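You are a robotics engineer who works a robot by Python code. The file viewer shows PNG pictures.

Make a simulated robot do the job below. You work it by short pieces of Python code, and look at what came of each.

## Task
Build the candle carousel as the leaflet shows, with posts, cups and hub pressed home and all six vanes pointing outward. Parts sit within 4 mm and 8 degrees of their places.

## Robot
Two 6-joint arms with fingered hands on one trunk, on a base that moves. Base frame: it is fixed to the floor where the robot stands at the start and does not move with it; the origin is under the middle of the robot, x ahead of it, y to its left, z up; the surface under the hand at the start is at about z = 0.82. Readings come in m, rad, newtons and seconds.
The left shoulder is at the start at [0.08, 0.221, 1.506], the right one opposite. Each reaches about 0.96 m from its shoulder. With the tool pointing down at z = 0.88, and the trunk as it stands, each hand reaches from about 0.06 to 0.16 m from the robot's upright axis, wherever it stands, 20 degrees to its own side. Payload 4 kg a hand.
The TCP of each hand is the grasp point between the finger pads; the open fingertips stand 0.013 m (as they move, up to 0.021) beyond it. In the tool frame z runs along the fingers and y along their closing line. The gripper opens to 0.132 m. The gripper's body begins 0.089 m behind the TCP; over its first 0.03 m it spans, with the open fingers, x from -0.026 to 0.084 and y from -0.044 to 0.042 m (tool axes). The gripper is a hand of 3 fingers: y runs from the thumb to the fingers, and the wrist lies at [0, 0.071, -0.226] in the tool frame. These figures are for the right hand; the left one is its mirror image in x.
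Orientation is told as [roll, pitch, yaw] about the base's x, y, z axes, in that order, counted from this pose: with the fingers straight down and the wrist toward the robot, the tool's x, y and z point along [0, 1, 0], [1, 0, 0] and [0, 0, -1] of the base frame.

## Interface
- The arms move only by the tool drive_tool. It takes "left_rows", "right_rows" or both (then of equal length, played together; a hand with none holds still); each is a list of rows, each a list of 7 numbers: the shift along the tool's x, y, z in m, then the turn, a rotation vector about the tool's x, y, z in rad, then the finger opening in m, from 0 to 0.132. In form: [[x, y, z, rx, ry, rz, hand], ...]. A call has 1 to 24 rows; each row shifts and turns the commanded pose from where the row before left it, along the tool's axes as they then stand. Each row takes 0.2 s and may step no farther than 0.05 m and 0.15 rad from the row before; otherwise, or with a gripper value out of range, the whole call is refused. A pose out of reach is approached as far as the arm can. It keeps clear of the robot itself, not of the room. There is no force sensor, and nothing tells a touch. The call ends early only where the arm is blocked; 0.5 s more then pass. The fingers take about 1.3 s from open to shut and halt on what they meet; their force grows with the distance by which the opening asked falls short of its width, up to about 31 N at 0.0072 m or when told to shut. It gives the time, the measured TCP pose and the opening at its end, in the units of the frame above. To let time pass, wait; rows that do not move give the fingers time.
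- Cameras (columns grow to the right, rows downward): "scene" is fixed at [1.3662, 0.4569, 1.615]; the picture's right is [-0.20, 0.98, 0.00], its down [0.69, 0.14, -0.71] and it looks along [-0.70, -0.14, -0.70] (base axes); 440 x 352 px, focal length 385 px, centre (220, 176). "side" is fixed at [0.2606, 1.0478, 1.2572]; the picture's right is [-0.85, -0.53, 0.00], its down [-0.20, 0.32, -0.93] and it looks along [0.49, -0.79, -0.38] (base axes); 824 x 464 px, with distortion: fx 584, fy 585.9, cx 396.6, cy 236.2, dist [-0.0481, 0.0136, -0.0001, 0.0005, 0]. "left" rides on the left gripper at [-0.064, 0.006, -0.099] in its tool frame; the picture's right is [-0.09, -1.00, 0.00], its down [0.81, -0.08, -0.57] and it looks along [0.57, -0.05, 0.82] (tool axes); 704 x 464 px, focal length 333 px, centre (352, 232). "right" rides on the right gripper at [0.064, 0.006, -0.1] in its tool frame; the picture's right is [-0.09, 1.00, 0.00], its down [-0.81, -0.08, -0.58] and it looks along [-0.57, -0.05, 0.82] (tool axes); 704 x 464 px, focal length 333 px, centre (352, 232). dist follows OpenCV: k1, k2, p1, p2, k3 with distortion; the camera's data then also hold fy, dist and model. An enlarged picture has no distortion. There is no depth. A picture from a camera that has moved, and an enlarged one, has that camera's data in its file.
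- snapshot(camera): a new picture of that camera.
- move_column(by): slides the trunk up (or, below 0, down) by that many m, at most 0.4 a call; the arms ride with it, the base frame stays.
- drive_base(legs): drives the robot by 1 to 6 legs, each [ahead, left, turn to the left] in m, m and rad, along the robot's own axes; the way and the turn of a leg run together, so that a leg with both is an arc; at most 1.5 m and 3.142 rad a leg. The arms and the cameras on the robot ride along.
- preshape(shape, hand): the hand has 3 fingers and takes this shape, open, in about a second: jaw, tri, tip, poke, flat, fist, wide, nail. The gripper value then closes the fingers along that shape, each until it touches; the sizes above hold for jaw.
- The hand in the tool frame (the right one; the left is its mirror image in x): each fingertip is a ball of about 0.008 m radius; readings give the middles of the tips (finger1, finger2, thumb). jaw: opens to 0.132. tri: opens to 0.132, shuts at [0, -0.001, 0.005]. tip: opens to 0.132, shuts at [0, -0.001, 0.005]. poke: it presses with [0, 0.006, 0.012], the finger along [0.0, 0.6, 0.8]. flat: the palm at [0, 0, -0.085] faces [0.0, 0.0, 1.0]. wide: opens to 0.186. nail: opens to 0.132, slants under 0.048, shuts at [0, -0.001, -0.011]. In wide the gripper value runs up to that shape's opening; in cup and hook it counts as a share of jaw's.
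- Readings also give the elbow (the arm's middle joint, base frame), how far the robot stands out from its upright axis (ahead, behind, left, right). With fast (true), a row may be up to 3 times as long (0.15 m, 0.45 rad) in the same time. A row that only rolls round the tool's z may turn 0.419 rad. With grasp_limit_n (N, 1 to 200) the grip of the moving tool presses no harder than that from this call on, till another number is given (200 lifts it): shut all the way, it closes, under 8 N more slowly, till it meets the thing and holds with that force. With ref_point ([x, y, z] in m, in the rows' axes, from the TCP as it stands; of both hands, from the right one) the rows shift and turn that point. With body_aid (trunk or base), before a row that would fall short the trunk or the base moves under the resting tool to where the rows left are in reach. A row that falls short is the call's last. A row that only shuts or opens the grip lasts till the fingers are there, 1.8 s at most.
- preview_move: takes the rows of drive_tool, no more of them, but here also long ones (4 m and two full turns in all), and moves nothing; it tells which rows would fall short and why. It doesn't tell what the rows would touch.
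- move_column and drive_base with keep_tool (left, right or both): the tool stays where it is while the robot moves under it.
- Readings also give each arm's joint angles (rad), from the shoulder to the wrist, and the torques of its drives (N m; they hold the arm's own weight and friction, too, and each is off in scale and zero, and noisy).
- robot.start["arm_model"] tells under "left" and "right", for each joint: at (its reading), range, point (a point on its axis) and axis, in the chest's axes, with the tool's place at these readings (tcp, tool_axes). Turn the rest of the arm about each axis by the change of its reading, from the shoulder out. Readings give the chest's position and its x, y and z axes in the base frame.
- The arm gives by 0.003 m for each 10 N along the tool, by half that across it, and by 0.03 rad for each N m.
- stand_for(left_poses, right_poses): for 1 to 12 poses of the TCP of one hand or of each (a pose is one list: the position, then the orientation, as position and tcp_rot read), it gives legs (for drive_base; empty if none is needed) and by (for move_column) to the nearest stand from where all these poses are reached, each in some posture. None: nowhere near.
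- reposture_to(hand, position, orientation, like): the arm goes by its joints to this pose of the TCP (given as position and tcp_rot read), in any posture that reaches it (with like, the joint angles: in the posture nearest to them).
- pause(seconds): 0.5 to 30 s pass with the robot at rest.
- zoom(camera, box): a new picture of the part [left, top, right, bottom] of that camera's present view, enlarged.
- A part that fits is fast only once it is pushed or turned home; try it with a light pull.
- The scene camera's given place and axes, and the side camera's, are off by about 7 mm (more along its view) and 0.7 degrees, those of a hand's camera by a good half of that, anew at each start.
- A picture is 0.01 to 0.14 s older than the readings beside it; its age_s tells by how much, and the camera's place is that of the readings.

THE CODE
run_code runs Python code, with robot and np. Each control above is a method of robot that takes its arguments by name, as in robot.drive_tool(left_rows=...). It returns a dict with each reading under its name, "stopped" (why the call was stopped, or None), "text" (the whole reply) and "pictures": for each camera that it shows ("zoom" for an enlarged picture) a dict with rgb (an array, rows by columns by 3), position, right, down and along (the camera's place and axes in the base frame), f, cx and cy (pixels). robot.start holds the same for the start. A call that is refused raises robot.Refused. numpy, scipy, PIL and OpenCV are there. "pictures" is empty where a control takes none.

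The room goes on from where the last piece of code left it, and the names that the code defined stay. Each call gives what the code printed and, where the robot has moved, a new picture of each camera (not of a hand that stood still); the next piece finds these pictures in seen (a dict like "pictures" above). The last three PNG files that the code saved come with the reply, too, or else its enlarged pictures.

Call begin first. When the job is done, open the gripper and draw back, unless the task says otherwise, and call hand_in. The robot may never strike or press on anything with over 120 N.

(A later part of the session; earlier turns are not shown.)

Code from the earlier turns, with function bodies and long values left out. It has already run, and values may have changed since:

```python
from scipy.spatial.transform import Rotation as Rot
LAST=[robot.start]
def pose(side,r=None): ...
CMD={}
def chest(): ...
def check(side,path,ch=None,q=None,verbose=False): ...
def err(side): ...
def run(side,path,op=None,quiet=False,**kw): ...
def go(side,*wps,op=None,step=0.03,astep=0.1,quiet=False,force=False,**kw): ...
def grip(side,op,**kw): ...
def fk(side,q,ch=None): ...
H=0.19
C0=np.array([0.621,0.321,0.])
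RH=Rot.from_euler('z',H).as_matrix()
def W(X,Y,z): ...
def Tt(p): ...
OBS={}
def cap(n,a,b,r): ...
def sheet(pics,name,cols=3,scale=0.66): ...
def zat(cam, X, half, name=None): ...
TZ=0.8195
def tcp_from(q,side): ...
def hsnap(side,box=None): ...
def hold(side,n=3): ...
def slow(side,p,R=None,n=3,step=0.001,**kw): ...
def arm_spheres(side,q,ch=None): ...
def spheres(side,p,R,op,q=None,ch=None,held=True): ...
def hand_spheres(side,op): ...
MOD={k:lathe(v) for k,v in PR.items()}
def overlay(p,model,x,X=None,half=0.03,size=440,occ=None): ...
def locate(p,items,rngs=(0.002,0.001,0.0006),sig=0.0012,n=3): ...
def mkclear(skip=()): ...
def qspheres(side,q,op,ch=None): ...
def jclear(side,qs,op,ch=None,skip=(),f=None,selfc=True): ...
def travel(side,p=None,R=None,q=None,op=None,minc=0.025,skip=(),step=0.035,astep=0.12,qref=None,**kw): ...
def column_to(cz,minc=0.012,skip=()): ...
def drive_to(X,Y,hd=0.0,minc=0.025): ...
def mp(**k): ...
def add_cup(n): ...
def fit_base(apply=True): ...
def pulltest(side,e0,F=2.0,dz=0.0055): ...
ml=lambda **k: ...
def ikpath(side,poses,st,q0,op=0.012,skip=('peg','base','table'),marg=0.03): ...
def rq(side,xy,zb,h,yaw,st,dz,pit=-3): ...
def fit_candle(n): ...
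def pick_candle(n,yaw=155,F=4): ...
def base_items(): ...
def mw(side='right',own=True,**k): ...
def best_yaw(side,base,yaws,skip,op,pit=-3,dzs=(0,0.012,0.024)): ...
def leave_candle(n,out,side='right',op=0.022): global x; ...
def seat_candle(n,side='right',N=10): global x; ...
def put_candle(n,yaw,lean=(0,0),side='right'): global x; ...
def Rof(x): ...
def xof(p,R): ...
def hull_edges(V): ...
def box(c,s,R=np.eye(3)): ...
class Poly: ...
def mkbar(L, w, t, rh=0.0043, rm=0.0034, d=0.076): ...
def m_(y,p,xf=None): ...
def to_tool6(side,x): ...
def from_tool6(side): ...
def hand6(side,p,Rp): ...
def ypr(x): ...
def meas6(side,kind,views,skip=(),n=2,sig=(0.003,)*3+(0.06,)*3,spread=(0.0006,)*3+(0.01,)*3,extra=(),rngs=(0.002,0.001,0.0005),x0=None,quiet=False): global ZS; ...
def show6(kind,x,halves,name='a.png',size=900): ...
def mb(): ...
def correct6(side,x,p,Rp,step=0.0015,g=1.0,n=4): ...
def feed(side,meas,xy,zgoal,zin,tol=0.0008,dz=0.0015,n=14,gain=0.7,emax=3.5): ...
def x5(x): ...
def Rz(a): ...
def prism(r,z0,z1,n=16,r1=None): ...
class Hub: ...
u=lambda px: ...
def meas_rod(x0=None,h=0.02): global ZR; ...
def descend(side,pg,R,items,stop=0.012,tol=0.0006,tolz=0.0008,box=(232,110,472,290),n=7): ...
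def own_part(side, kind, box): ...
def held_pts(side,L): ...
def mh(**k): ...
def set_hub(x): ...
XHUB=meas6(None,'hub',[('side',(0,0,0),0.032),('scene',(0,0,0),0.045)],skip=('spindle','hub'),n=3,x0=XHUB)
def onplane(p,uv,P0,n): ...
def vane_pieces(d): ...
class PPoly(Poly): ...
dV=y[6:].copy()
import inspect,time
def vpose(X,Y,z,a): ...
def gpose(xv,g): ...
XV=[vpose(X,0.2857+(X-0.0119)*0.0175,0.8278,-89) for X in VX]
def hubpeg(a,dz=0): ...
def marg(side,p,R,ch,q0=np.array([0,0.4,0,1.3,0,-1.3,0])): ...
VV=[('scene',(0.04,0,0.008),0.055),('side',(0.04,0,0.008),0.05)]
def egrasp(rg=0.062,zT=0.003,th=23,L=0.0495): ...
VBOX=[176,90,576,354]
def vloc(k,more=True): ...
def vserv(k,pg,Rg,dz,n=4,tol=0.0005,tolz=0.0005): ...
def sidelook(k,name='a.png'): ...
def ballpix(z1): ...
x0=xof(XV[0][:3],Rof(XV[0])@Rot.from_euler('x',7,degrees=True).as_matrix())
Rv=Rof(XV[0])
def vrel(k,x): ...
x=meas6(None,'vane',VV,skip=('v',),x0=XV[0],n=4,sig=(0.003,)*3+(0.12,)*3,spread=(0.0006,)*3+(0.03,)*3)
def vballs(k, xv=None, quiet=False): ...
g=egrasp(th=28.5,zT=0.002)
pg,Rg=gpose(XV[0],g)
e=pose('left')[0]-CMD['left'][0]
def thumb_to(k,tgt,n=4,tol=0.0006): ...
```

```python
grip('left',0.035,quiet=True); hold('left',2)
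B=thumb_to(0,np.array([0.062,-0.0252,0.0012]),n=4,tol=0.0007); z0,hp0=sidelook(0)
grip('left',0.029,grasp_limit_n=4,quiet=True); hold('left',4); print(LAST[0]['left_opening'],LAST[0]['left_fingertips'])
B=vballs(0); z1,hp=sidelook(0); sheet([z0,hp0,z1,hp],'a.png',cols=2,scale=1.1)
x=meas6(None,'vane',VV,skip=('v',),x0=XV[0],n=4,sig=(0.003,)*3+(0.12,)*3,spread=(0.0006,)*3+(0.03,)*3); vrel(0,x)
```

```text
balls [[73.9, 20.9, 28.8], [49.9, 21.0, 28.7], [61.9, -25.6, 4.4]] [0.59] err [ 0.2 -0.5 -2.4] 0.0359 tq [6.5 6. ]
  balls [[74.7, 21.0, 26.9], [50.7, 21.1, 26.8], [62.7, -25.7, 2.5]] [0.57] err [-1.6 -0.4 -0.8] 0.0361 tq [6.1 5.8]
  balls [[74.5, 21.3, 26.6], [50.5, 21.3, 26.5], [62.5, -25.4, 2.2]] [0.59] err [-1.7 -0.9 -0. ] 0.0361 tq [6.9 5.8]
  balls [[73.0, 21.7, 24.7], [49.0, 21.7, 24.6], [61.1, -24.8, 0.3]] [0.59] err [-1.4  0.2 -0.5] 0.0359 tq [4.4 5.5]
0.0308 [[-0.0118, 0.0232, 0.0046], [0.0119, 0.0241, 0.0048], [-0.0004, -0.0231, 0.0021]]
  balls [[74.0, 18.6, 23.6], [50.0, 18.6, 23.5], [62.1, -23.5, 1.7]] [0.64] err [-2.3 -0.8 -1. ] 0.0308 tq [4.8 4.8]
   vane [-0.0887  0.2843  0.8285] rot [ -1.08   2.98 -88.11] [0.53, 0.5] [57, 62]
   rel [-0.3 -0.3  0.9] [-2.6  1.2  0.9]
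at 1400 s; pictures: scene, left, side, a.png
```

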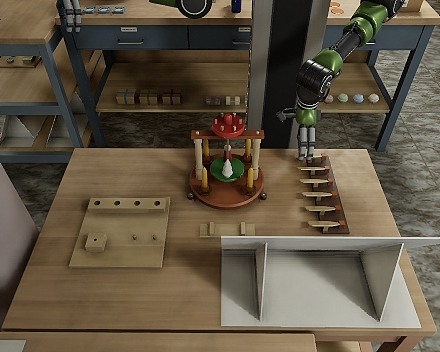

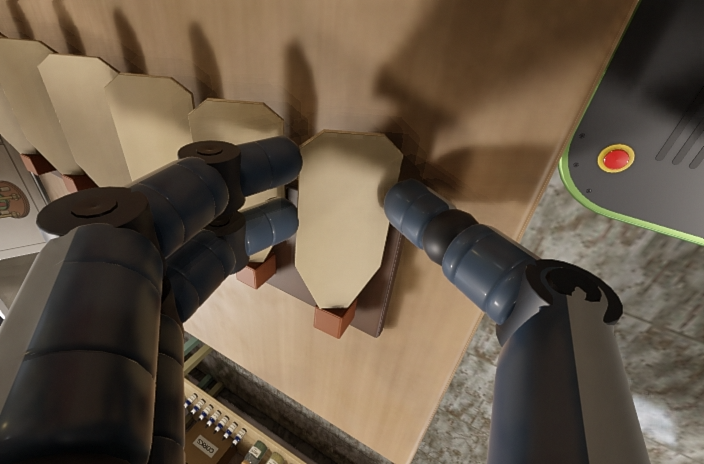

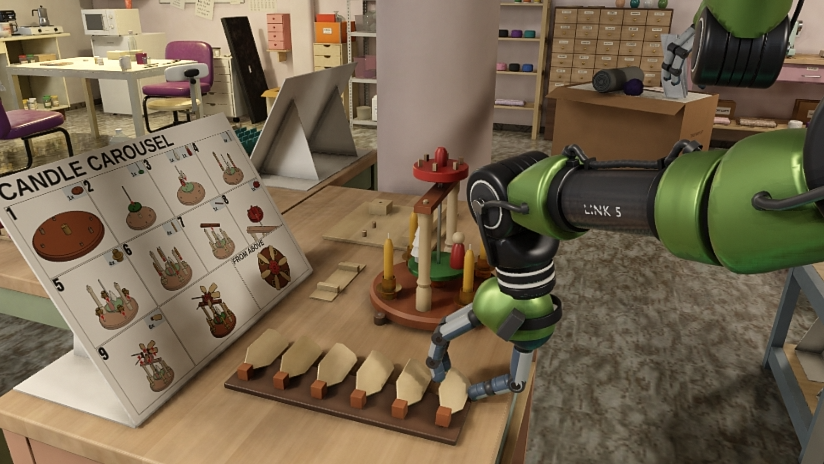

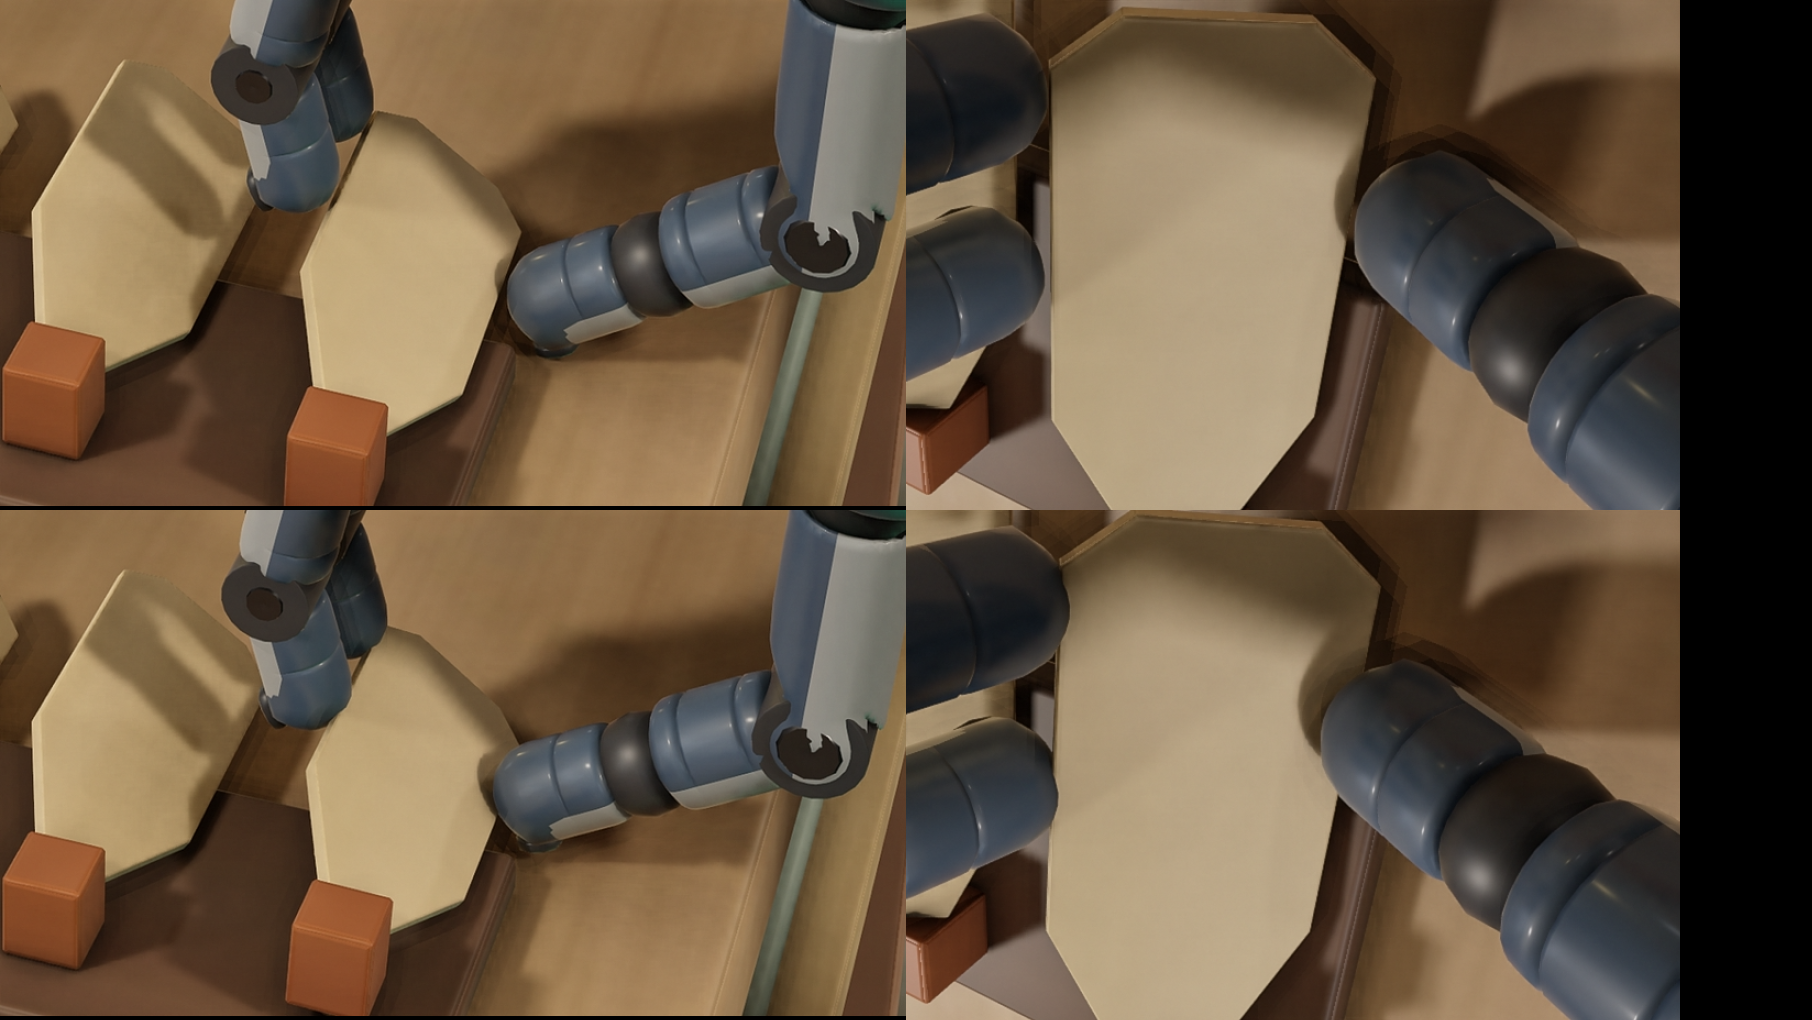

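```python
slow('left',CMD['left'][0]+[0,0,0.005],step=0.001); hold('left',3); print(LAST[0]['left_opening'],LAST[0]['left_fingertips'])
z1,hp=sidelook(0)
x=meas6(None,'vane',VV,skip=('v',),x0=XV[0]+np.r_[0,0,0.002,0,0,0],n=6,sig=(0.003,)*3+(0.12,)*3,spread=(0.0012,)*3+(0.03,)*3); vrel(0,x)
```

```text
0.0286 [[-0.012, 0.0224, 0.0052], [0.0117, 0.022, 0.0052], [-0.0005, -0.0234, 0.0039]]
   vane [-0.0885  0.2845  0.8317] rot [  4.81   1.24 -89.22] [0.66, 0.57] [44, 60]
   rel [-0.4 -0.1  4.1] [ 2.3  3.8 -0.2]
at 1402 s; pictures: scene, left, side, a.png
```

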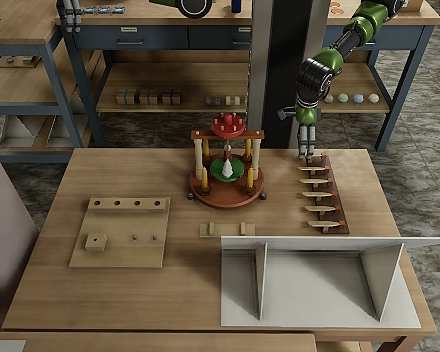

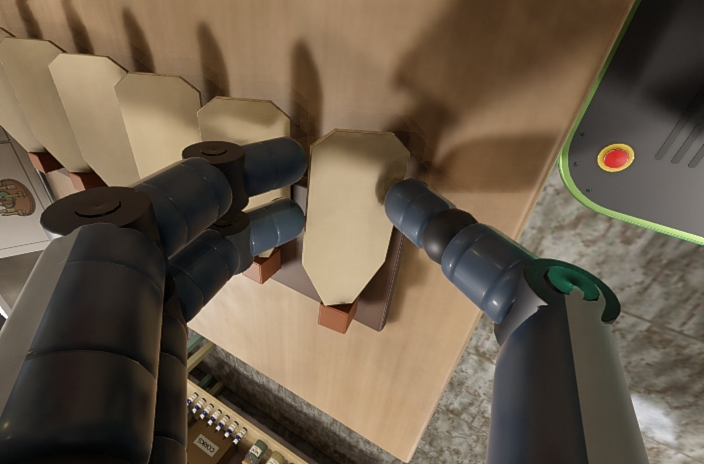

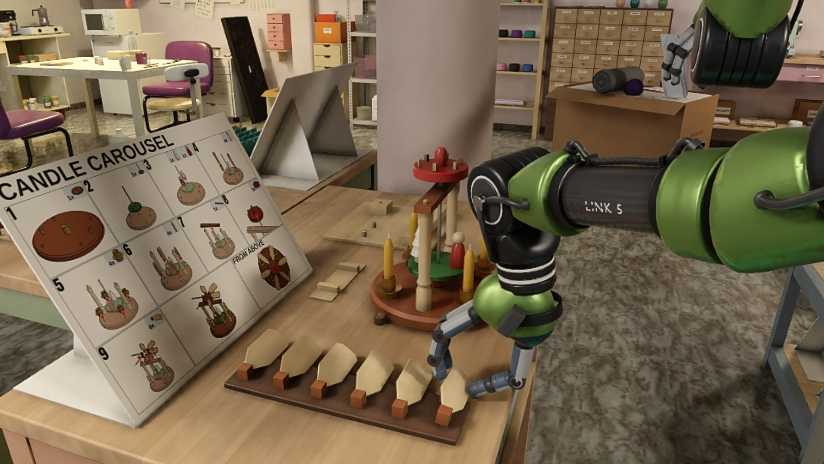

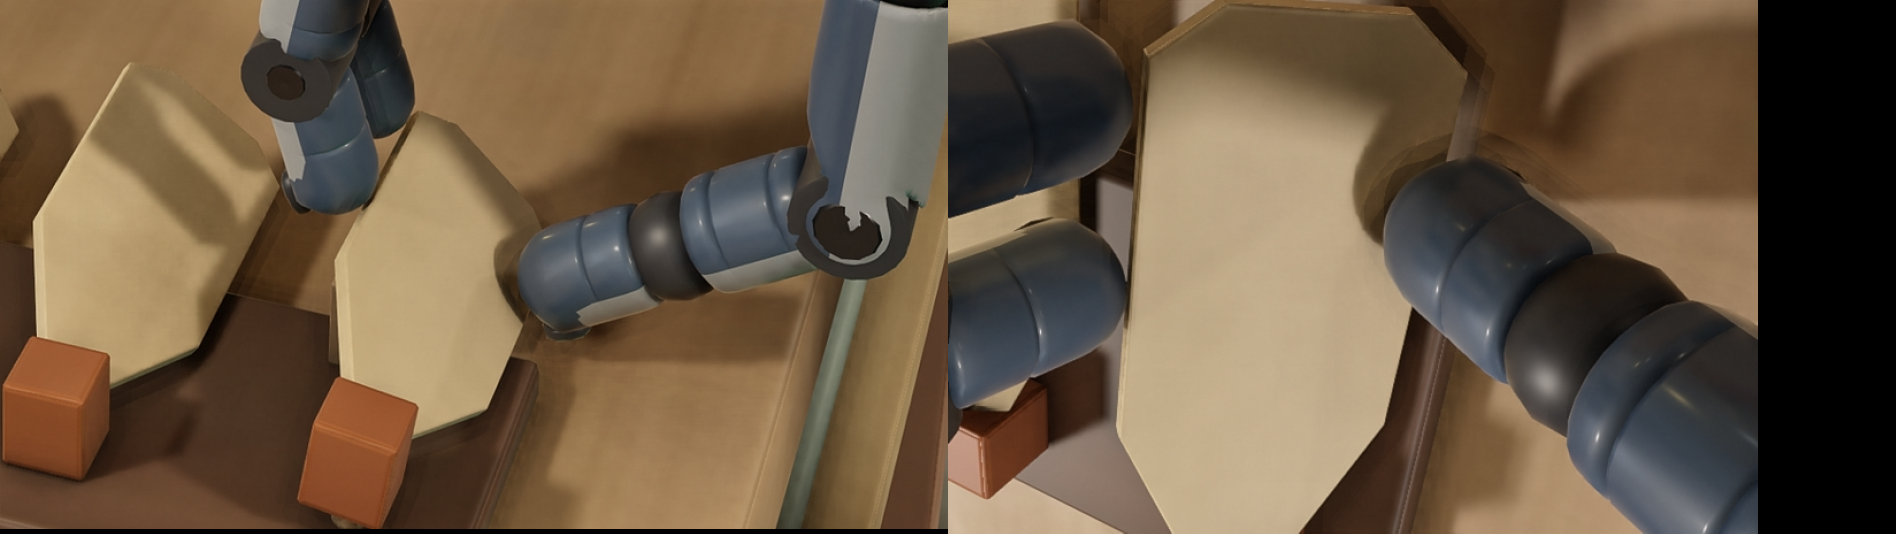

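```python
grip('left',0.034,quiet=True); slow('left',CMD['left'][0]+[0,0,0.003],step=0.001); grip('left',0.042,quiet=True)
slow('left',CMD['left'][0]+[0,0,0.02],step=0.003); go('left',(CMD['left'][0]+[0,0,0.07],CMD['left'][1]),step=0.015,quiet=True)
x0=xof(XV[0][:3]+[0,0,0.004],Rof(XV[0])@Rot.from_rotvec(np.radians([8,4,0])).as_matrix())
x=meas6(None,'vane',VV,skip=('v',),x0=x0,n=6,sig=(0.003,)*3+(0.12,)*3,spread=(0.0012,)*3+(0.04,)*3); vrel(0,x); XV0now=x
z1=zat('side',x[:3],0.02); z2=zat('scene',x[:3],0.02)
sheet([z1,z2,overlay(ZS[1],MOD['vane'],x,x[:3]+Rof(x)@[0.035,0,0.01],0.06,464)],'a.png',cols=2,scale=1.1)
```

```text
vane [-0.0882  0.2844  0.8276] rot [  0.31  -0.5  -89.13] [0.82, 0.84] [106, 103]
   rel [-0.4  0.2  0. ] [ 0.5 -0.1 -0.1]
at 1408 s; pictures: scene, left, side, a.png
```

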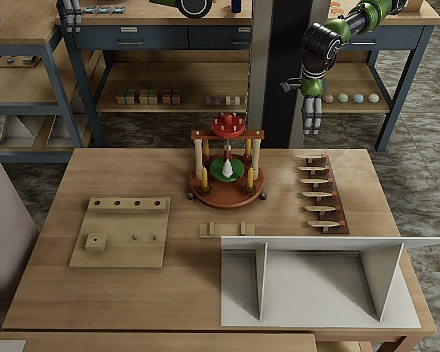

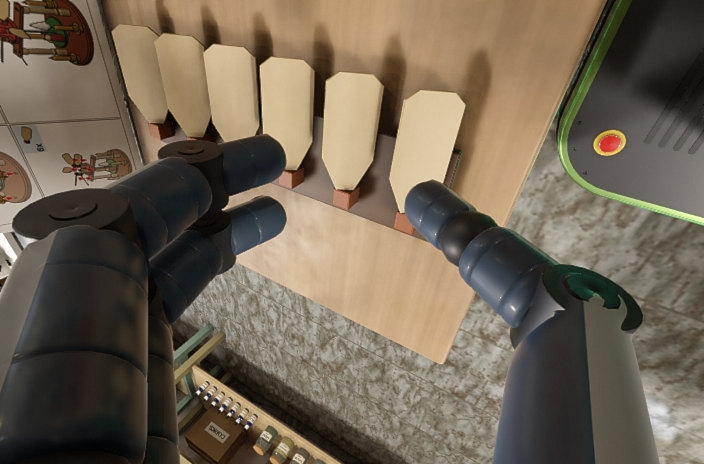

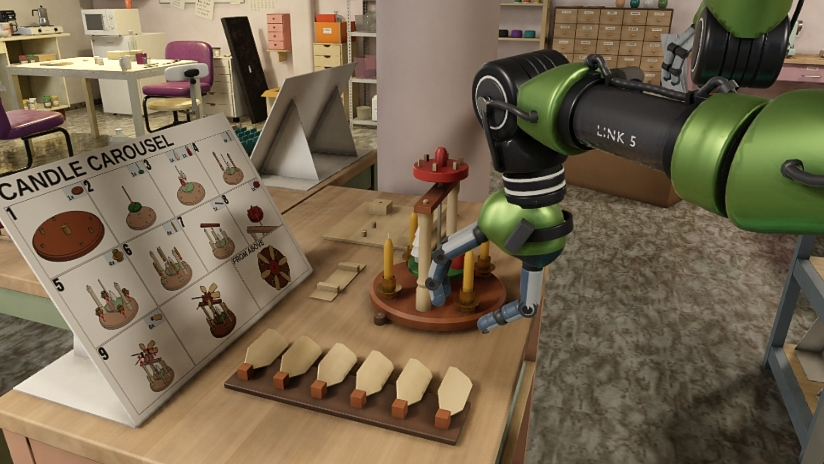

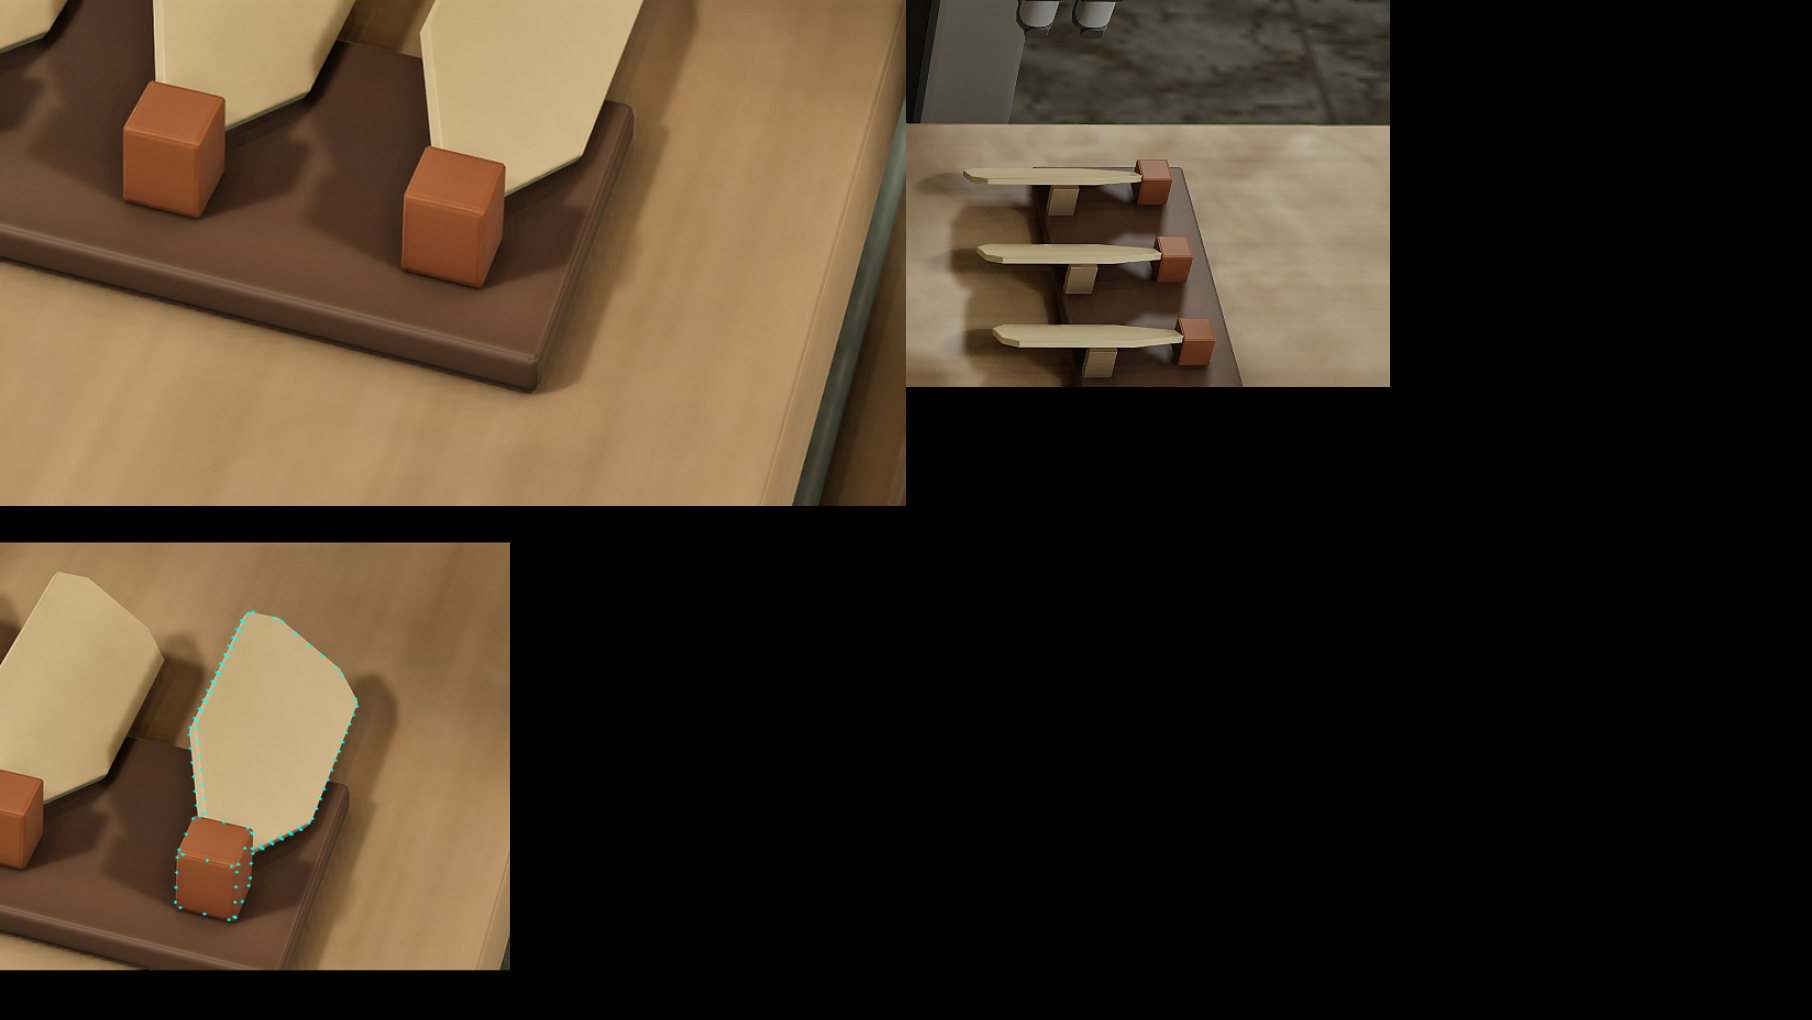

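```python
from scipy.spatial import ConvexHull
def hull_pts(V,res=0.001):
    h=ConvexHull(V); P=[]
    for s in h.simplices:
        a,b,c=V[s]; n=int(max(np.linalg.norm(b-a),np.linalg.norm(c-a),np.linalg.norm(c-b))/res)+1
        i,j=np.mgrid[0:n+1,0:n+1]; m=i+j<=n; P.append(a+np.outer(i[m]/n,b-a)+np.outer(j[m]/n,c-a))
    P=np.concatenate(P); _,ix=np.unique(np.round(P/res*1.5).astype(int),axis=0,return_index=True); return P[ix]
from scipy.spatial import cKDTree
VP=[hull_pts(np.array(V)) for V in vane_pieces(dV)]; VT=[cKDTree(p_) for p_ in VP]
ST=cKDTree(hull_pts(np.array(box([0.0415,0.008,0.006],[0.013,0.008,0.014]))))
def hs2(side,op):
    L=hand_spheres(side,op).copy(); N=[]
    for tip,nxt in ((0,4),(16,20),(32,40)):
        d=L[tip,:3]-L[nxt,:3]; d/=np.linalg.norm(d); s=np.sign(L[tip,1]); o=np.array([0,d[2],-d[1]])*s
        for a in (-0.002,0.003):
            for xx in (-0.003,0.003): N.append([*(L[tip,:3]+o*0.0092+d*a+[xx,0,0]),0.0013])
        L[tip,3]=0.0085
    return np.r_[L,N]
def vdist(Sp,xv,tree):
    return (tree.query((Sp[:,:3]-xv[:3])@Rof(xv))[0]-Sp[:,3])
def wsp(side,p,R,op): L=hs2(side,op); return np.c_[L[:,:3]@R.T+p,L[:,3]]
def cgrasp(rg=0.0645,wg=0.010,be=35,off=0.0):
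    b=np.radians(be); f=np.radians(35); c=np.array([rg,wg*np.cos(f),0.0102+wg*np.sin(f)])
    z=np.array([0,-np.cos(b),-np.sin(b)]); y=np.array([0,-np.sin(b),np.cos(b)]); return c-0.0045*z+y*(0.0005+off),np.c_[np.cross(y,z),y,z]
def leafd(Sp):
    T=(Sp[:,:3]-C0)@RH; n=np.array([-0.265,0,0.15]); n/=np.linalg.norm(n); m=(T[:,1]>-0.017-Sp[:,3])&(T[:,1]<0.41+Sp[:,3])&(T[:,2]<1.085+Sp[:,3])
    d=((T-[0.23,0,TZ])@n-Sp[:,3])[m]; return d.min() if len(d) else 9
for be in (33,35,38):
  gc=cgrasp(be=be)
  for k in (5,4,3):
    p,R=gpose(XV[k],gc); Sp=wsp('left',p,R,0.009)
    print(be,k,'table',round((Sp[:,2]-Sp[:,3]).min()-TZ,4),'blade',vdist(Sp,XV[k],VT[1]).min().round(4),'supp',vdist(Sp,XV[k],ST).min().round(4),'nsupp',vdist(Sp,XV[min(k+1,5)],ST).min().round(4),'leaf',round(leafd(Sp),4),round(leafd(wsp('left',p-0.015*R[:,2],R,0.009)),4),mkclear(('v','table'))(Sp))
p,R=gpose(hubpeg(-89),cgrasp()); Sp=wsp('left',p,R,0.012)
for a in (-149,-29): print(a,[vdist(Sp,hubpeg(a),t).min().round(4) for t in VT])
print(mkclear(('v',))(Sp))
```

```text
33 5 table 0.0003 blade 0.0025 supp 0.0057 nsupp 0.0057 leaf -0.047 -0.054 (-0.04189655263885468, 'leaf8')
33 4 table 0.0002 blade 0.0025 supp 0.0057 nsupp 0.0041 leaf -0.0035 -0.0104 (-0.008997306201277738, 'leaf8')
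33 3 table 0.0001 blade 0.0025 supp 0.0057 nsupp 0.0042 leaf 0.0401 0.0332 (0.03486653977845869, 'leaf8')
35 5 table 0.0025 blade 0.0025 supp 0.0056 nsupp 0.0056 leaf -0.0429 -0.0494 (-0.036920190766131275, 'leaf8')
35 4 table 0.0024 blade 0.0025 supp 0.0056 nsupp 0.0041 leaf 0.0006 -0.0059 (-0.005091632018904595, 'leaf8')
35 3 table 0.0023 blade 0.0025 supp 0.0056 nsupp 0.0043 leaf 0.0442 0.0378 (0.03886235799371082, 'leaf8')
38 5 table 0.0039 blade 0.0025 supp 0.0053 nsupp 0.0053 leaf -0.0366 -0.0423 (-0.03510131668463731, 'leaf8')
38 4 table 0.0038 blade 0.0025 supp 0.0053 nsupp 0.0042 leaf 0.0069 0.0012 (0.0009771476978686112, 'leaf8')
38 3 table 0.0037 blade 0.0025 supp 0.0053 nsupp 0.0043 leaf 0.0506 0.0448 (0.045035956041536734, 'leaf8')
-149 [np.float64(0.0573), np.float64(0.0495)]
-29 [np.float64(0.0575), np.float64(0.0174)]
(0.02427518931207236, 'postR')
at 1408 s; pictures: none, as the robot has not moved
```

```python
gc=cgrasp(be=36)
def marg2(side,p,R,ch):
    best=(-1,None)
    for s7 in (2.4,-2.4):
        m,q=marg(side,p,R,ch,np.array([0,0.4,0,1.3,0,-1.5,s7]))
        if m>best[0]: best=(m,q)
    return best
t0=time.time()
for side,Ys in (('right',(0.0,0.1,0.2,0.3,0.4)),('left',(0.0,0.2))):
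  for X in (-0.44,-0.52):
    for Y in Ys:
      for cz in (1.48,1.56,1.64):
        ch=(W(X,Y,cz),H); o=[marg2(side,*gpose(xv,gc),ch) for xv in (XV[0],XV[3],hubpeg(-149),hubpeg(-119),hubpeg(-89),hubpeg(-89,0.03),hubpeg(-59),hubpeg(-29))]
        print(side,X,Y,cz,[f'{m:.2f}({q[6]:+.1f})' if m>0 else '--' for m,q in o])
print(time.time()-t0)
```

```text
right -0.44 0.0 1.48 ['--', '--', '--', '--', '--', '--', '--', '0.04(+2.6)']
right -0.44 0.0 1.56 ['--', '--', '0.06(-1.9)', '0.02(-2.5)', '0.08(-2.9)', '--', '0.03(+3.0)', '0.28(+2.6)']
right -0.44 0.0 1.64 ['--', '--', '0.29(-2.0)', '0.25(-2.5)', '0.08(-2.9)', '0.08(-2.9)', '0.02(+3.0)', '--']
right -0.44 0.1 1.48 ['0.48(-2.5)', '--', '--', '--', '--', '--', '--', '--']
right -0.44 0.1 1.56 ['--', '--', '0.00(-2.2)', '--', '--', '--', '0.13(+2.8)', '0.18(+2.4)']
right -0.44 0.1 1.64 ['--', '--', '0.23(-2.3)', '0.22(-2.7)', '--', '--', '0.19(+2.8)', '0.45(+2.5)']
right -0.44 0.2 1.48 ['0.35(-2.7)', '--', '--', '--', '--', '--', '--', '--']
right -0.44 0.2 1.56 ['0.18(-2.7)', '--', '--', '--', '0.03(+3.0)', '--', '0.12(+2.6)', '0.16(+2.2)']
right -0.44 0.2 1.64 ['--', '--', '0.20(-2.5)', '0.08(-2.9)', '0.02(+3.0)', '0.02(+3.0)', '0.37(+2.6)', '0.40(+2.3)']
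right -0.44 0.3 1.48 ['0.16(-2.8)', '--', '--', '--', '--', '--', '--', '--']
right -0.44 0.3 1.56 ['0.14(-2.9)', '--', '--', '--', '0.11(+2.8)', '0.02(+2.8)', '0.16(+2.4)', '0.18(+2.0)']
right -0.44 0.3 1.64 ['--', '--', '0.21(-2.7)', '--', '0.19(+2.8)', '0.20(+2.8)', '0.42(+2.5)', '0.42(+2.1)']
right -0.44 0.4 1.48 ['--', '--', '--', '--', '--', '--', '0.02(+2.2)', '0.02(+1.8)']
right -0.44 0.4 1.56 ['--', '--', '0.04(-2.9)', '--', '0.22(+2.6)', '0.13(+2.6)', '0.24(+2.3)', '0.23(+1.9)']
right -0.44 0.4 1.64 ['--', '--', '0.12(-2.9)', '--', '0.33(+2.7)', '0.35(+2.7)', '0.54(+2.3)', '0.48(+1.9)']
right -0.52 0.0 1.48 ['--', '--', '--', '--', '0.03(-2.9)', '--', '0.08(+2.9)', '--']
right -0.52 0.0 1.56 ['--', '--', '0.10(-2.0)', '0.12(-2.5)', '0.05(-3.0)', '0.05(-2.9)', '--', '--']
right -0.52 0.0 1.64 ['--', '--', '0.33(-2.0)', '0.37(-2.5)', '--', '0.03(-3.0)', '--', '--']
right -0.52 0.1 1.48 ['--', '--', '--', '--', '--', '--', '0.12(+2.8)', '0.17(+2.4)']
right -0.52 0.1 1.56 ['--', '--', '0.05(-2.2)', '0.09(-2.7)', '--', '--', '0.21(+2.8)', '0.37(+2.4)']
right -0.52 0.1 1.64 ['--', '--', '0.28(-2.2)', '0.29(-2.7)', '--', '--', '--', '--']
right -0.52 0.2 1.48 ['0.25(-2.8)', '--', '--', '--', '0.01(+3.0)', '--', '0.10(+2.6)', '0.12(+2.2)']
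right -0.52 0.2 1.56 ['--', '--', '0.04(-2.4)', '0.11(-2.9)', '0.00(+3.0)', '0.00(+3.0)', '0.37(+2.6)', '0.37(+2.3)']
right -0.52 0.2 1.64 ['--', '--', '0.27(-2.4)', '0.11(-2.9)', '--', '--', '--', '--']
right -0.52 0.3 1.48 ['0.11(-2.9)', '--', '--', '--', '0.07(+2.8)', '--', '0.14(+2.4)', '0.13(+2.0)']
right -0.52 0.3 1.56 ['--', '--', '0.07(-2.6)', '--', '0.15(+2.8)', '0.16(+2.8)', '0.44(+2.5)', '0.36(+2.1)']
right -0.52 0.3 1.64 ['--', '--', '0.31(-2.6)', '--', '--', '--', '--', '--']
right -0.52 0.4 1.48 ['--', '--', '--', '--', '0.24(+2.7)', '0.14(+2.7)', '0.25(+2.3)', '0.18(+1.9)']
right -0.52 0.4 1.56 ['--', '--', '0.16(-2.8)', '--', '--', '--', '--', '0.43(+1.9)']
right -0.52 0.4 1.64 ['--', '--', '0.20(-2.8)', '--', '--', '--', '--', '--']
left -0.44 0.0 1.48 ['--', '--', '--', '--', '0.05(-2.5)', '--', '0.07(-2.1)', '0.05(-1.7)']
left -0.44 0.0 1.56 ['--', '--', '0.07(+2.9)', '0.05(-3.0)', '0.29(-2.6)', '0.19(-2.6)', '0.30(-2.2)', '0.27(-1.8)']
left -0.44 0.0 1.64 ['--', '--', '0.06(+2.9)', '0.03(-3.0)', '--', '0.39(-2.6)', '0.39(-2.3)', '0.52(-1.9)']
left -0.44 0.2 1.48 ['0.30(-2.7)', '--', '--', '--', '--', '--', '--', '0.31(-1.5)']
left -0.44 0.2 1.56 ['0.27(-2.7)', '--', '--', '--', '--', '--', '--', '0.57(-1.5)']
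left -0.44 0.2 1.64 ['--', '--', '--', '--', '--', '--', '--', '--']
left -0.52 0.0 1.48 ['--', '--', '--', '--', '--', '0.27(-2.6)', '0.35(-2.3)', '0.22(-1.8)']
left -0.52 0.0 1.56 ['--', '--', '0.17(+2.8)', '--', '--', '--', '--', '0.47(-1.9)']
left -0.52 0.0 1.64 ['--', '--', '--', '--', '--', '--', '--', '--']
left -0.52 0.2 1.48 ['0.23(-2.8)', '--', '--', '--', '--', '--', '--', '--']
left -0.52 0.2 1.56 ['--', '--', '--', '--', '--', '--', '--', '--']
left -0.52 0.2 1.64 ['--', '--', '--', '--', '--', '--', '--', '--']
16.872326612472534
at 1408 s; pictures: none, as the robot has not moved
```

```python
def cgrasp(ga=0,rg=0.0645,wg=0.006):
    f=np.radians(35); u=np.array([0,np.cos(f),np.sin(f)]); y=np.array([0,-np.sin(f),np.cos(f)]); g_=np.radians(ga)
    z=-(np.cos(g_)*u+np.sin(g_)*np.array([1.,0,0])); c=np.array([rg,0,0.0102])+wg*u
    return c-0.0045*z+y*0.0005,np.c_[np.cross(y,z),y,z]
def agrasp(h=0.012,pitch=5):
    y=np.array([0,-1.,0]); z=np.array([0,0,-1.]); R=Rot.from_euler('y',-pitch,degrees=True).as_matrix()@np.c_[np.cross(y,z),y,z]
    return np.array([0,0.0005,h])-0.0045*R[:,2],R
ga_=agrasp(); print(ga_)
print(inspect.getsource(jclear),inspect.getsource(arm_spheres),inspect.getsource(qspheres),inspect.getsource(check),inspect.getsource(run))
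def margs(side,p,R,ch,seeds=(2.4,-2.4,0)):
    out=[]
    for s7 in seeds:
        m,q=marg(side,p,R,ch,np.array([0,0.4,0,1.3,0,-1.4,s7]))
        if m>0 and not any(np.abs(q-x[1]).max()<0.05 for x in out): out.append((m,q))
    return sorted(out,key=lambda x:-x[0])
def sm(o): return '|'.join(f'{m:.2f}({q[6]:+.1f})' for m,q in o) or '--'
for X in (-0.45,-0.52):
  for Y in (-0.15,-0.08,0.2,0.3):
    for cz in (1.45,1.55):
        ch=(W(X,Y,cz),H); print(X,Y,cz,'A',[sm(margs('left',*gpose(XV[k],ga_),ch,(2.6,-2.6))) for k in (0,5)])
```

```text
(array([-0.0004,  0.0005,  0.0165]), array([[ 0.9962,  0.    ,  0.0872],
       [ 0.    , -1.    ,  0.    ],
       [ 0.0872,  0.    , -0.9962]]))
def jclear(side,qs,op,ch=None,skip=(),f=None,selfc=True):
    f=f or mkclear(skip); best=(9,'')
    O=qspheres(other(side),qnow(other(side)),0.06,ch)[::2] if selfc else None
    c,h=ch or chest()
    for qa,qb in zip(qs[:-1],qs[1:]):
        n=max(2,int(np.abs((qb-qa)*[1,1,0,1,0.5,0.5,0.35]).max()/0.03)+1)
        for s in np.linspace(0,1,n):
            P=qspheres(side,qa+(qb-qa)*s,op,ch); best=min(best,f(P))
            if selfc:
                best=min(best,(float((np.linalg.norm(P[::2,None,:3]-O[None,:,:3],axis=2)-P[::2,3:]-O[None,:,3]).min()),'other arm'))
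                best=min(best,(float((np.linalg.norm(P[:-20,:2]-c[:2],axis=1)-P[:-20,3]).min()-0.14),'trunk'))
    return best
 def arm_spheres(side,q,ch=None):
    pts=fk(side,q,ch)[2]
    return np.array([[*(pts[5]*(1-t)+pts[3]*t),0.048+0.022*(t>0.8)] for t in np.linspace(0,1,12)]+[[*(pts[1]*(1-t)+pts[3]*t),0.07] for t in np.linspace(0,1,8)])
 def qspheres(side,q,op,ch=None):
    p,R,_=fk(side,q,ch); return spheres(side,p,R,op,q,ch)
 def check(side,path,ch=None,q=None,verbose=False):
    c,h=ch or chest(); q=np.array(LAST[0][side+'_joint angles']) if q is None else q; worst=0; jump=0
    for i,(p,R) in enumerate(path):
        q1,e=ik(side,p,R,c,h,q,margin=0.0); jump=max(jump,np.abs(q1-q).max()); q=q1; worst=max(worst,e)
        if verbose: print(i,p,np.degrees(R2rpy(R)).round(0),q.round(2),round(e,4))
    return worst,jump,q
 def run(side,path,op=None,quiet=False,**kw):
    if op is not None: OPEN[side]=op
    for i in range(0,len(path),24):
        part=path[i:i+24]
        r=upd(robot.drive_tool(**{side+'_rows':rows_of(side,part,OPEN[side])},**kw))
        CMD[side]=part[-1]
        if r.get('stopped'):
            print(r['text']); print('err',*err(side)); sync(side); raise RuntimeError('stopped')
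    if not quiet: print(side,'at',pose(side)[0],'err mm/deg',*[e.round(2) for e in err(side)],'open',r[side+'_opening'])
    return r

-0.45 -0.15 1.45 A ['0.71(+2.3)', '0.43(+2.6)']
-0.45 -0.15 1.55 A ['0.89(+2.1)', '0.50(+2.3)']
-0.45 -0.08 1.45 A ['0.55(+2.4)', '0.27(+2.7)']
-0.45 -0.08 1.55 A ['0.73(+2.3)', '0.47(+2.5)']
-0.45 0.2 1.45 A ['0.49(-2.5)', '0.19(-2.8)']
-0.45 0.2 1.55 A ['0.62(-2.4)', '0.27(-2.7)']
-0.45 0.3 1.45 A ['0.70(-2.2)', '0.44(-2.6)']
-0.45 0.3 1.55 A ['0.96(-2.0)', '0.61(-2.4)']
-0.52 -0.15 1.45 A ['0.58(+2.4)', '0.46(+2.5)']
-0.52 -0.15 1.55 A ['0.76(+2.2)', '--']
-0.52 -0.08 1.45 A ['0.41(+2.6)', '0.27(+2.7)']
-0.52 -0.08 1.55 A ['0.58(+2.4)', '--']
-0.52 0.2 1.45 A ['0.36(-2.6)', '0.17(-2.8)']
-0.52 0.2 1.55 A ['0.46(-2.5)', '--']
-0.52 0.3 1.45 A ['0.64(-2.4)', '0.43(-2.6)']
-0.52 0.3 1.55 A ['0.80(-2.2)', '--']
at 1408 s; pictures: none, as the robot has not moved
```

```python
t0=time.time()
for st in ((-0.45,-0.08,1.56),(-0.44,0.2,1.575),(-0.44,0.3,1.575)):
    ch=(W(*st),H); print(st)
    for gam in (0,30,60,90):
        gc=cgrasp(gam,0.065,0.006 if gam<20 else 0.003 if gam<70 else 0)
        print('  g',gam,[(a,sm(margs('right',*gpose(hubpeg(a,0.01),gc),ch)[:1])) for a in (-269,-239,-209,-179,-149,-119,-89,-59,-29)])
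print(time.time()-t0)
```

```text
(-0.45, -0.08, 1.56)
  g 0 [(-269, '0.33(+1.0)'), (-239, '0.38(+0.4)'), (-209, '0.39(-0.3)'), (-179, '0.26(-1.1)'), (-149, '0.10(-1.7)'), (-119, '0.05(-2.3)'), (-89, '0.12(-2.8)'), (-59, '--'), (-29, '--')]
  g 30 [(-269, '0.15(+1.4)'), (-239, '0.16(+0.9)'), (-209, '0.36(+0.4)'), (-179, '0.42(-0.4)'), (-149, '0.50(-1.4)'), (-119, '0.31(-2.0)'), (-89, '0.22(-2.5)'), (-59, '--'), (-29, '--')]
  g 60 [(-269, '--'), (-239, '0.03(+1.4)'), (-209, '0.14(+0.9)'), (-179, '0.57(+0.5)'), (-149, '0.46(-0.7)'), (-119, '0.66(-1.9)'), (-89, '0.44(-2.3)'), (-59, '0.21(-2.8)'), (-29, '--')]
  g 90 [(-269, '--'), (-239, '--'), (-209, '0.00(+1.5)'), (-179, '0.26(+1.1)'), (-149, '0.66(+0.7)'), (-119, '0.67(-1.7)'), (-89, '0.78(-2.2)'), (-59, '0.42(-2.6)'), (-29, '--')]
(-0.44, 0.2, 1.575)
  g 0 [(-269, '0.41(+0.4)'), (-239, '0.32(-0.4)'), (-209, '0.29(-1.3)'), (-179, '0.07(-2.0)'), (-149, '--'), (-119, '0.00(-2.9)'), (-89, '0.03(+3.0)'), (-59, '0.14(+2.6)'), (-29, '0.17(+2.2)')]
  g 30 [(-269, '0.13(+1.0)'), (-239, '0.40(+0.5)'), (-209, '0.29(-0.6)'), (-179, '0.38(-1.8)'), (-149, '0.23(-2.3)'), (-119, '0.10(-2.7)'), (-89, '--'), (-59, '0.15(+2.8)'), (-29, '0.21(+2.5)')]
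  g 60 [(-269, '--'), (-239, '0.08(+1.1)'), (-209, '0.45(+0.7)'), (-179, '0.37(-1.5)'), (-149, '0.58(-2.2)'), (-119, '0.28(-2.5)'), (-89, '0.16(-2.8)'), (-59, '--'), (-29, '--')]
  g 90 [(-269, '--'), (-239, '--'), (-209, '0.13(+1.3)'), (-179, '0.39(+1.0)'), (-149, '0.55(-2.3)'), (-119, '0.52(-2.4)'), (-89, '0.29(-2.7)'), (-59, '--'), (-29, '--')]
(-0.44, 0.3, 1.575)
  g 0 [(-269, '0.36(+0.0)'), (-239, '0.35(-0.9)'), (-209, '0.16(-1.7)'), (-179, '0.02(-2.2)'), (-149, '--'), (-119, '--'), (-89, '0.12(+2.8)'), (-59, '0.18(+2.4)'), (-29, '0.20(+2.0)')]
  g 30 [(-269, '0.26(+0.8)'), (-239, '0.33(+0.1)'), (-209, '0.32(-1.3)'), (-179, '0.36(-2.1)'), (-149, '0.16(-2.5)'), (-119, '0.09(-2.9)'), (-89, '--'), (-59, '0.24(+2.7)'), (-29, '0.23(+2.4)')]
  g 60 [(-269, '--'), (-239, '0.28(+0.9)'), (-209, '0.36(+0.2)'), (-179, '0.48(-2.0)'), (-149, '0.41(-2.4)'), (-119, '0.21(-2.7)'), (-89, '--'), (-59, '--'), (-29, '--')]
  g 90 [(-269, '--'), (-239, '--'), (-209, '0.42(+1.1)'), (-179, '0.38(-1.9)'), (-149, '0.62(-2.3)'), (-119, '0.40(-2.5)'), (-89, '0.13(-2.9)'), (-59, '--'), (-29, '--')]
6.933761358261108
at 1408 s; pictures: none, as the robot has not moved
```

```python
def ring(on=True):
    for k in [k for k in OBS if k.startswith('ring')]: del OBS[k]
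    if on:
        c=XHUB[:3]
        for j,(Rr_,n) in enumerate(((0.102,18),(0.075,12),(0.048,8))):
            for i in range(n):
                a,b=2*np.pi*i/n,2*np.pi*(i+1)/n
                cap(f'ring{j}_{i}',c+[Rr_*np.cos(a),Rr_*np.sin(a),0.01],c+[Rr_*np.cos(b),Rr_*np.sin(b),0.01],0.016)
ring(); f_=mkclear()
def pd(A,B): return float((np.linalg.norm(A[:,None,:3]-B[None,:,:3],axis=2)-A[:,3:]-B[None,:,3]).min())
res=[]; t0=time.time()
for st in ((-0.45,-0.08,1.56),(-0.46,-0.12,1.56),(-0.45,-0.04,1.56)):
  ch=(W(*st),H)
  for gam in (0,20):
    gc=cgrasp(gam,0.0635,0.004)
    for a in (-135,-150,-165,-180):
      for (X,Y,z) in ((0.0,0.30,0.93),(0.0,0.3,0.98),(-0.03,0.34,0.93),(0.04,0.33,0.96)):
        xv=vpose(X,Y,z,a); pl,Rl=gpose(xv,ga_); pr,Rr=gpose(xv,gc)
        ml,ql=marg('left',pl,Rl,ch,np.array([0,0.4,0,1.3,0,-1.4,1.6])); 
        if ml<0: continue
        mr,qr=marg('right',pr,Rr,ch,np.array([0,0.4,0,1.3,0,-1.4,-1.0]))
        if mr<0: continue
        SL=spheres('left',pl,Rl,0.02,ql,ch); SR=spheres('right',pr,Rr,0.015,qr,ch); SB=spheres('right',pr-0.03*Rr[:,2],Rr,0.015,qr,ch)
        res.append((st,gam,a,(X,Y,z),round(ml,2),round(mr,2),round(pd(SL,SR),3),round(pd(SL[-25:],SR[-25:]),3),round(f_(SL)[0],3),round(min(f_(SR)[0],f_(SB)[0]),3),f_(SB)[1]))
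res.sort(key=lambda r:-min(r[4],r[5],r[6]*15,r[9]*10)); [print(r) for r in res[:25]]; print(len(res),time.time()-t0)
```

```text
((-0.45, -0.04, 1.56), 0, -150, (-0.03, 0.34, 0.93), np.float64(0.26), np.float64(0.46), 0.026, 0.088, 0.089, 0.026, 'ring0_5')
((-0.45, -0.08, 1.56), 20, -150, (-0.03, 0.34, 0.93), np.float64(0.22), np.float64(0.76), 0.028, 0.086, 0.089, 0.017, 'ring0_6')
((-0.45, -0.04, 1.56), 20, -150, (-0.03, 0.34, 0.93), np.float64(0.26), np.float64(0.91), 0.028, 0.105, 0.089, 0.017, 'ring0_6')
((-0.45, -0.04, 1.56), 0, -165, (0.04, 0.33, 0.96), np.float64(0.15), np.float64(0.6), 0.026, 0.088, 0.115, 0.023, 'ring0_4')
((-0.45, -0.04, 1.56), 20, -165, (0.04, 0.33, 0.96), np.float64(0.15), np.float64(0.91), 0.028, 0.072, 0.115, 0.021, 'ring0_5')
((-0.45, -0.08, 1.56), 20, -165, (0.04, 0.33, 0.96), np.float64(0.12), np.float64(0.77), 0.028, 0.057, 0.115, 0.021, 'ring0_5')
((-0.46, -0.12, 1.56), 20, -165, (0.04, 0.33, 0.96), np.float64(0.12), np.float64(0.21), 0.028, 0.044, 0.115, 0.021, 'ring0_5')
((-0.45, -0.04, 1.56), 0, -165, (-0.03, 0.34, 0.93), np.float64(0.12), np.float64(0.73), 0.026, 0.088, 0.088, 0.033, 'ring0_5')
((-0.45, -0.04, 1.56), 20, -165, (-0.03, 0.34, 0.93), np.float64(0.12), np.float64(0.81), 0.028, 0.051, 0.088, 0.056, 'ring0_6')
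((-0.45, -0.08, 1.56), 0, -165, (-0.03, 0.34, 0.93), np.float64(0.09), np.float64(0.32), 0.026, 0.081, 0.088, 0.033, 'ring0_5')
((-0.45, -0.08, 1.56), 20, -165, (-0.03, 0.34, 0.93), np.float64(0.09), np.float64(0.77), 0.028, 0.035, 0.088, 0.056, 'ring0_6')
((-0.45, -0.04, 1.56), 0, -135, (0.0, 0.3, 0.98), np.float64(0.39), np.float64(0.55), 0.026, 0.088, 0.13, 0.009, 'ring0_5')
((-0.45, -0.08, 1.56), 20, -165, (0.0, 0.3, 0.93), np.float64(0.16), np.float64(0.86), 0.028, 0.062, 0.08, 0.008, 'ring0_6')
((-0.46, -0.12, 1.56), 20, -165, (0.0, 0.3, 0.93), np.float64(0.14), np.float64(0.65), 0.028, 0.049, 0.08, 0.008, 'ring0_6')
((-0.46, -0.12, 1.56), 20, -165, (-0.03, 0.34, 0.93), np.float64(0.08), np.float64(0.38), 0.023, 0.023, 0.088, 0.056, 'ring0_6')
((-0.45, -0.04, 1.56), 20, -165, (0.0, 0.3, 0.93), np.float64(0.2), np.float64(0.91), 0.028, 0.08, 0.08, 0.008, 'ring0_6')
((-0.45, -0.04, 1.56), 20, -165, (0.0, 0.3, 0.98), np.float64(0.08), np.float64(0.77), 0.028, 0.071, 0.127, 0.017, 'ring0_6')
((-0.45, -0.04, 1.56), 0, -165, (0.0, 0.3, 0.98), np.float64(0.08), np.float64(0.63), 0.026, 0.088, 0.127, 0.006, 'ring0_5')
((-0.45, -0.04, 1.56), 0, -180, (0.0, 0.3, 0.93), np.float64(0.06), np.float64(0.83), 0.026, 0.075, 0.08, 0.015, 'ring0_6')
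((-0.45, -0.04, 1.56), 20, -180, (0.0, 0.3, 0.93), np.float64(0.06), np.float64(0.8), 0.025, 0.025, 0.08, 0.056, 'ring0_6')
((-0.45, -0.04, 1.56), 20, -135, (0.04, 0.33, 0.96), np.float64(0.45), np.float64(0.66), 0.028, 0.12, 0.115, 0.005, 'ring0_3')
((-0.45, -0.08, 1.56), 0, -165, (0.0, 0.3, 0.98), np.float64(0.04), np.float64(0.71), 0.026, 0.088, 0.127, 0.006, 'ring0_5')
((-0.45, -0.08, 1.56), 20, -165, (0.0, 0.3, 0.98), np.float64(0.04), np.float64(0.82), 0.028, 0.051, 0.127, 0.017, 'ring0_6')
((-0.45, -0.08, 1.56), 0, -150, (0.0, 0.3, 0.98), np.float64(0.19), np.float64(0.64), 0.026, 0.088, 0.13, 0.003, 'ring0_4')
((-0.45, -0.08, 1.56), 0, -180, (0.0, 0.3, 0.93), np.float64(0.03), np.float64(0.71), 0.026, 0.063, 0.08, 0.015, 'ring0_6')
50 3.8105309009552
at 1408 s; pictures: none, as the robot has not moved
```

```python
qf=np.array([0.1,0.2,0,1.9,0.0,-1.5,2.0]); print(Tt(fk('left',qf,chest())[0]),mkclear()(qspheres('left',qf,0.04)))
p,R=CMD['left']; go('left',(p+RH@[-0.02,0.07,0.05],R),step=0.02,quiet=True)
travel('left',q=qf,op=0.03,minc=0.04)
drive_to(-0.445,-0.03); column_to(1.56)
ch=chest(); gc=cgrasp(10,0.0635,0.004)
print('A',[sm(margs('left',*gpose(XV[k],ga_),ch,(2.6,))) for k in range(6)])
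print([(a,sm(margs('right',*gpose(hubpeg(a,0.005),gc),ch)[:1]),sm(margs('right',*gpose(hubpeg(a,0.04),gc),ch)[:1])) for a in (-269,-239,-209,-179,-149)])
```

```text
[0.1414 0.5565 1.1537] (0.20912028779144073, 'leaf15')
travel 1 clear 0.092 trunk
left at [0.6548 0.8962 1.1518] err mm/deg [ 0.43  0.8  -2.59] [ 0.11 -0.29 -0.18] open 0.0294
drive clear (0.19208509689315773, 'ring0_6')
robot [-0.4462 -0.028   1.5724] 0.004 None
column clear (0.18556700105807838, 'ring0_6')
chest [0.1884, 0.2074, 1.5613] [-0.813, 0.027]
A ['0.58(+2.4)', '0.47(+2.5)', '0.39(+2.6)', '0.34(+2.7)', '0.32(+2.7)', '0.33(+2.7)']
[(-269, '0.23(+1.1)', '0.14(+1.1)'), (-239, '0.33(+0.5)', '0.23(+0.5)'), (-209, '0.44(-0.2)', '0.35(-0.2)'), (-179, '0.40(-1.1)', '0.30(-1.0)'), (-149, '0.20(-1.8)', '0.10(-1.7)')]
at 1418 s; pictures: scene, right, left, side
```

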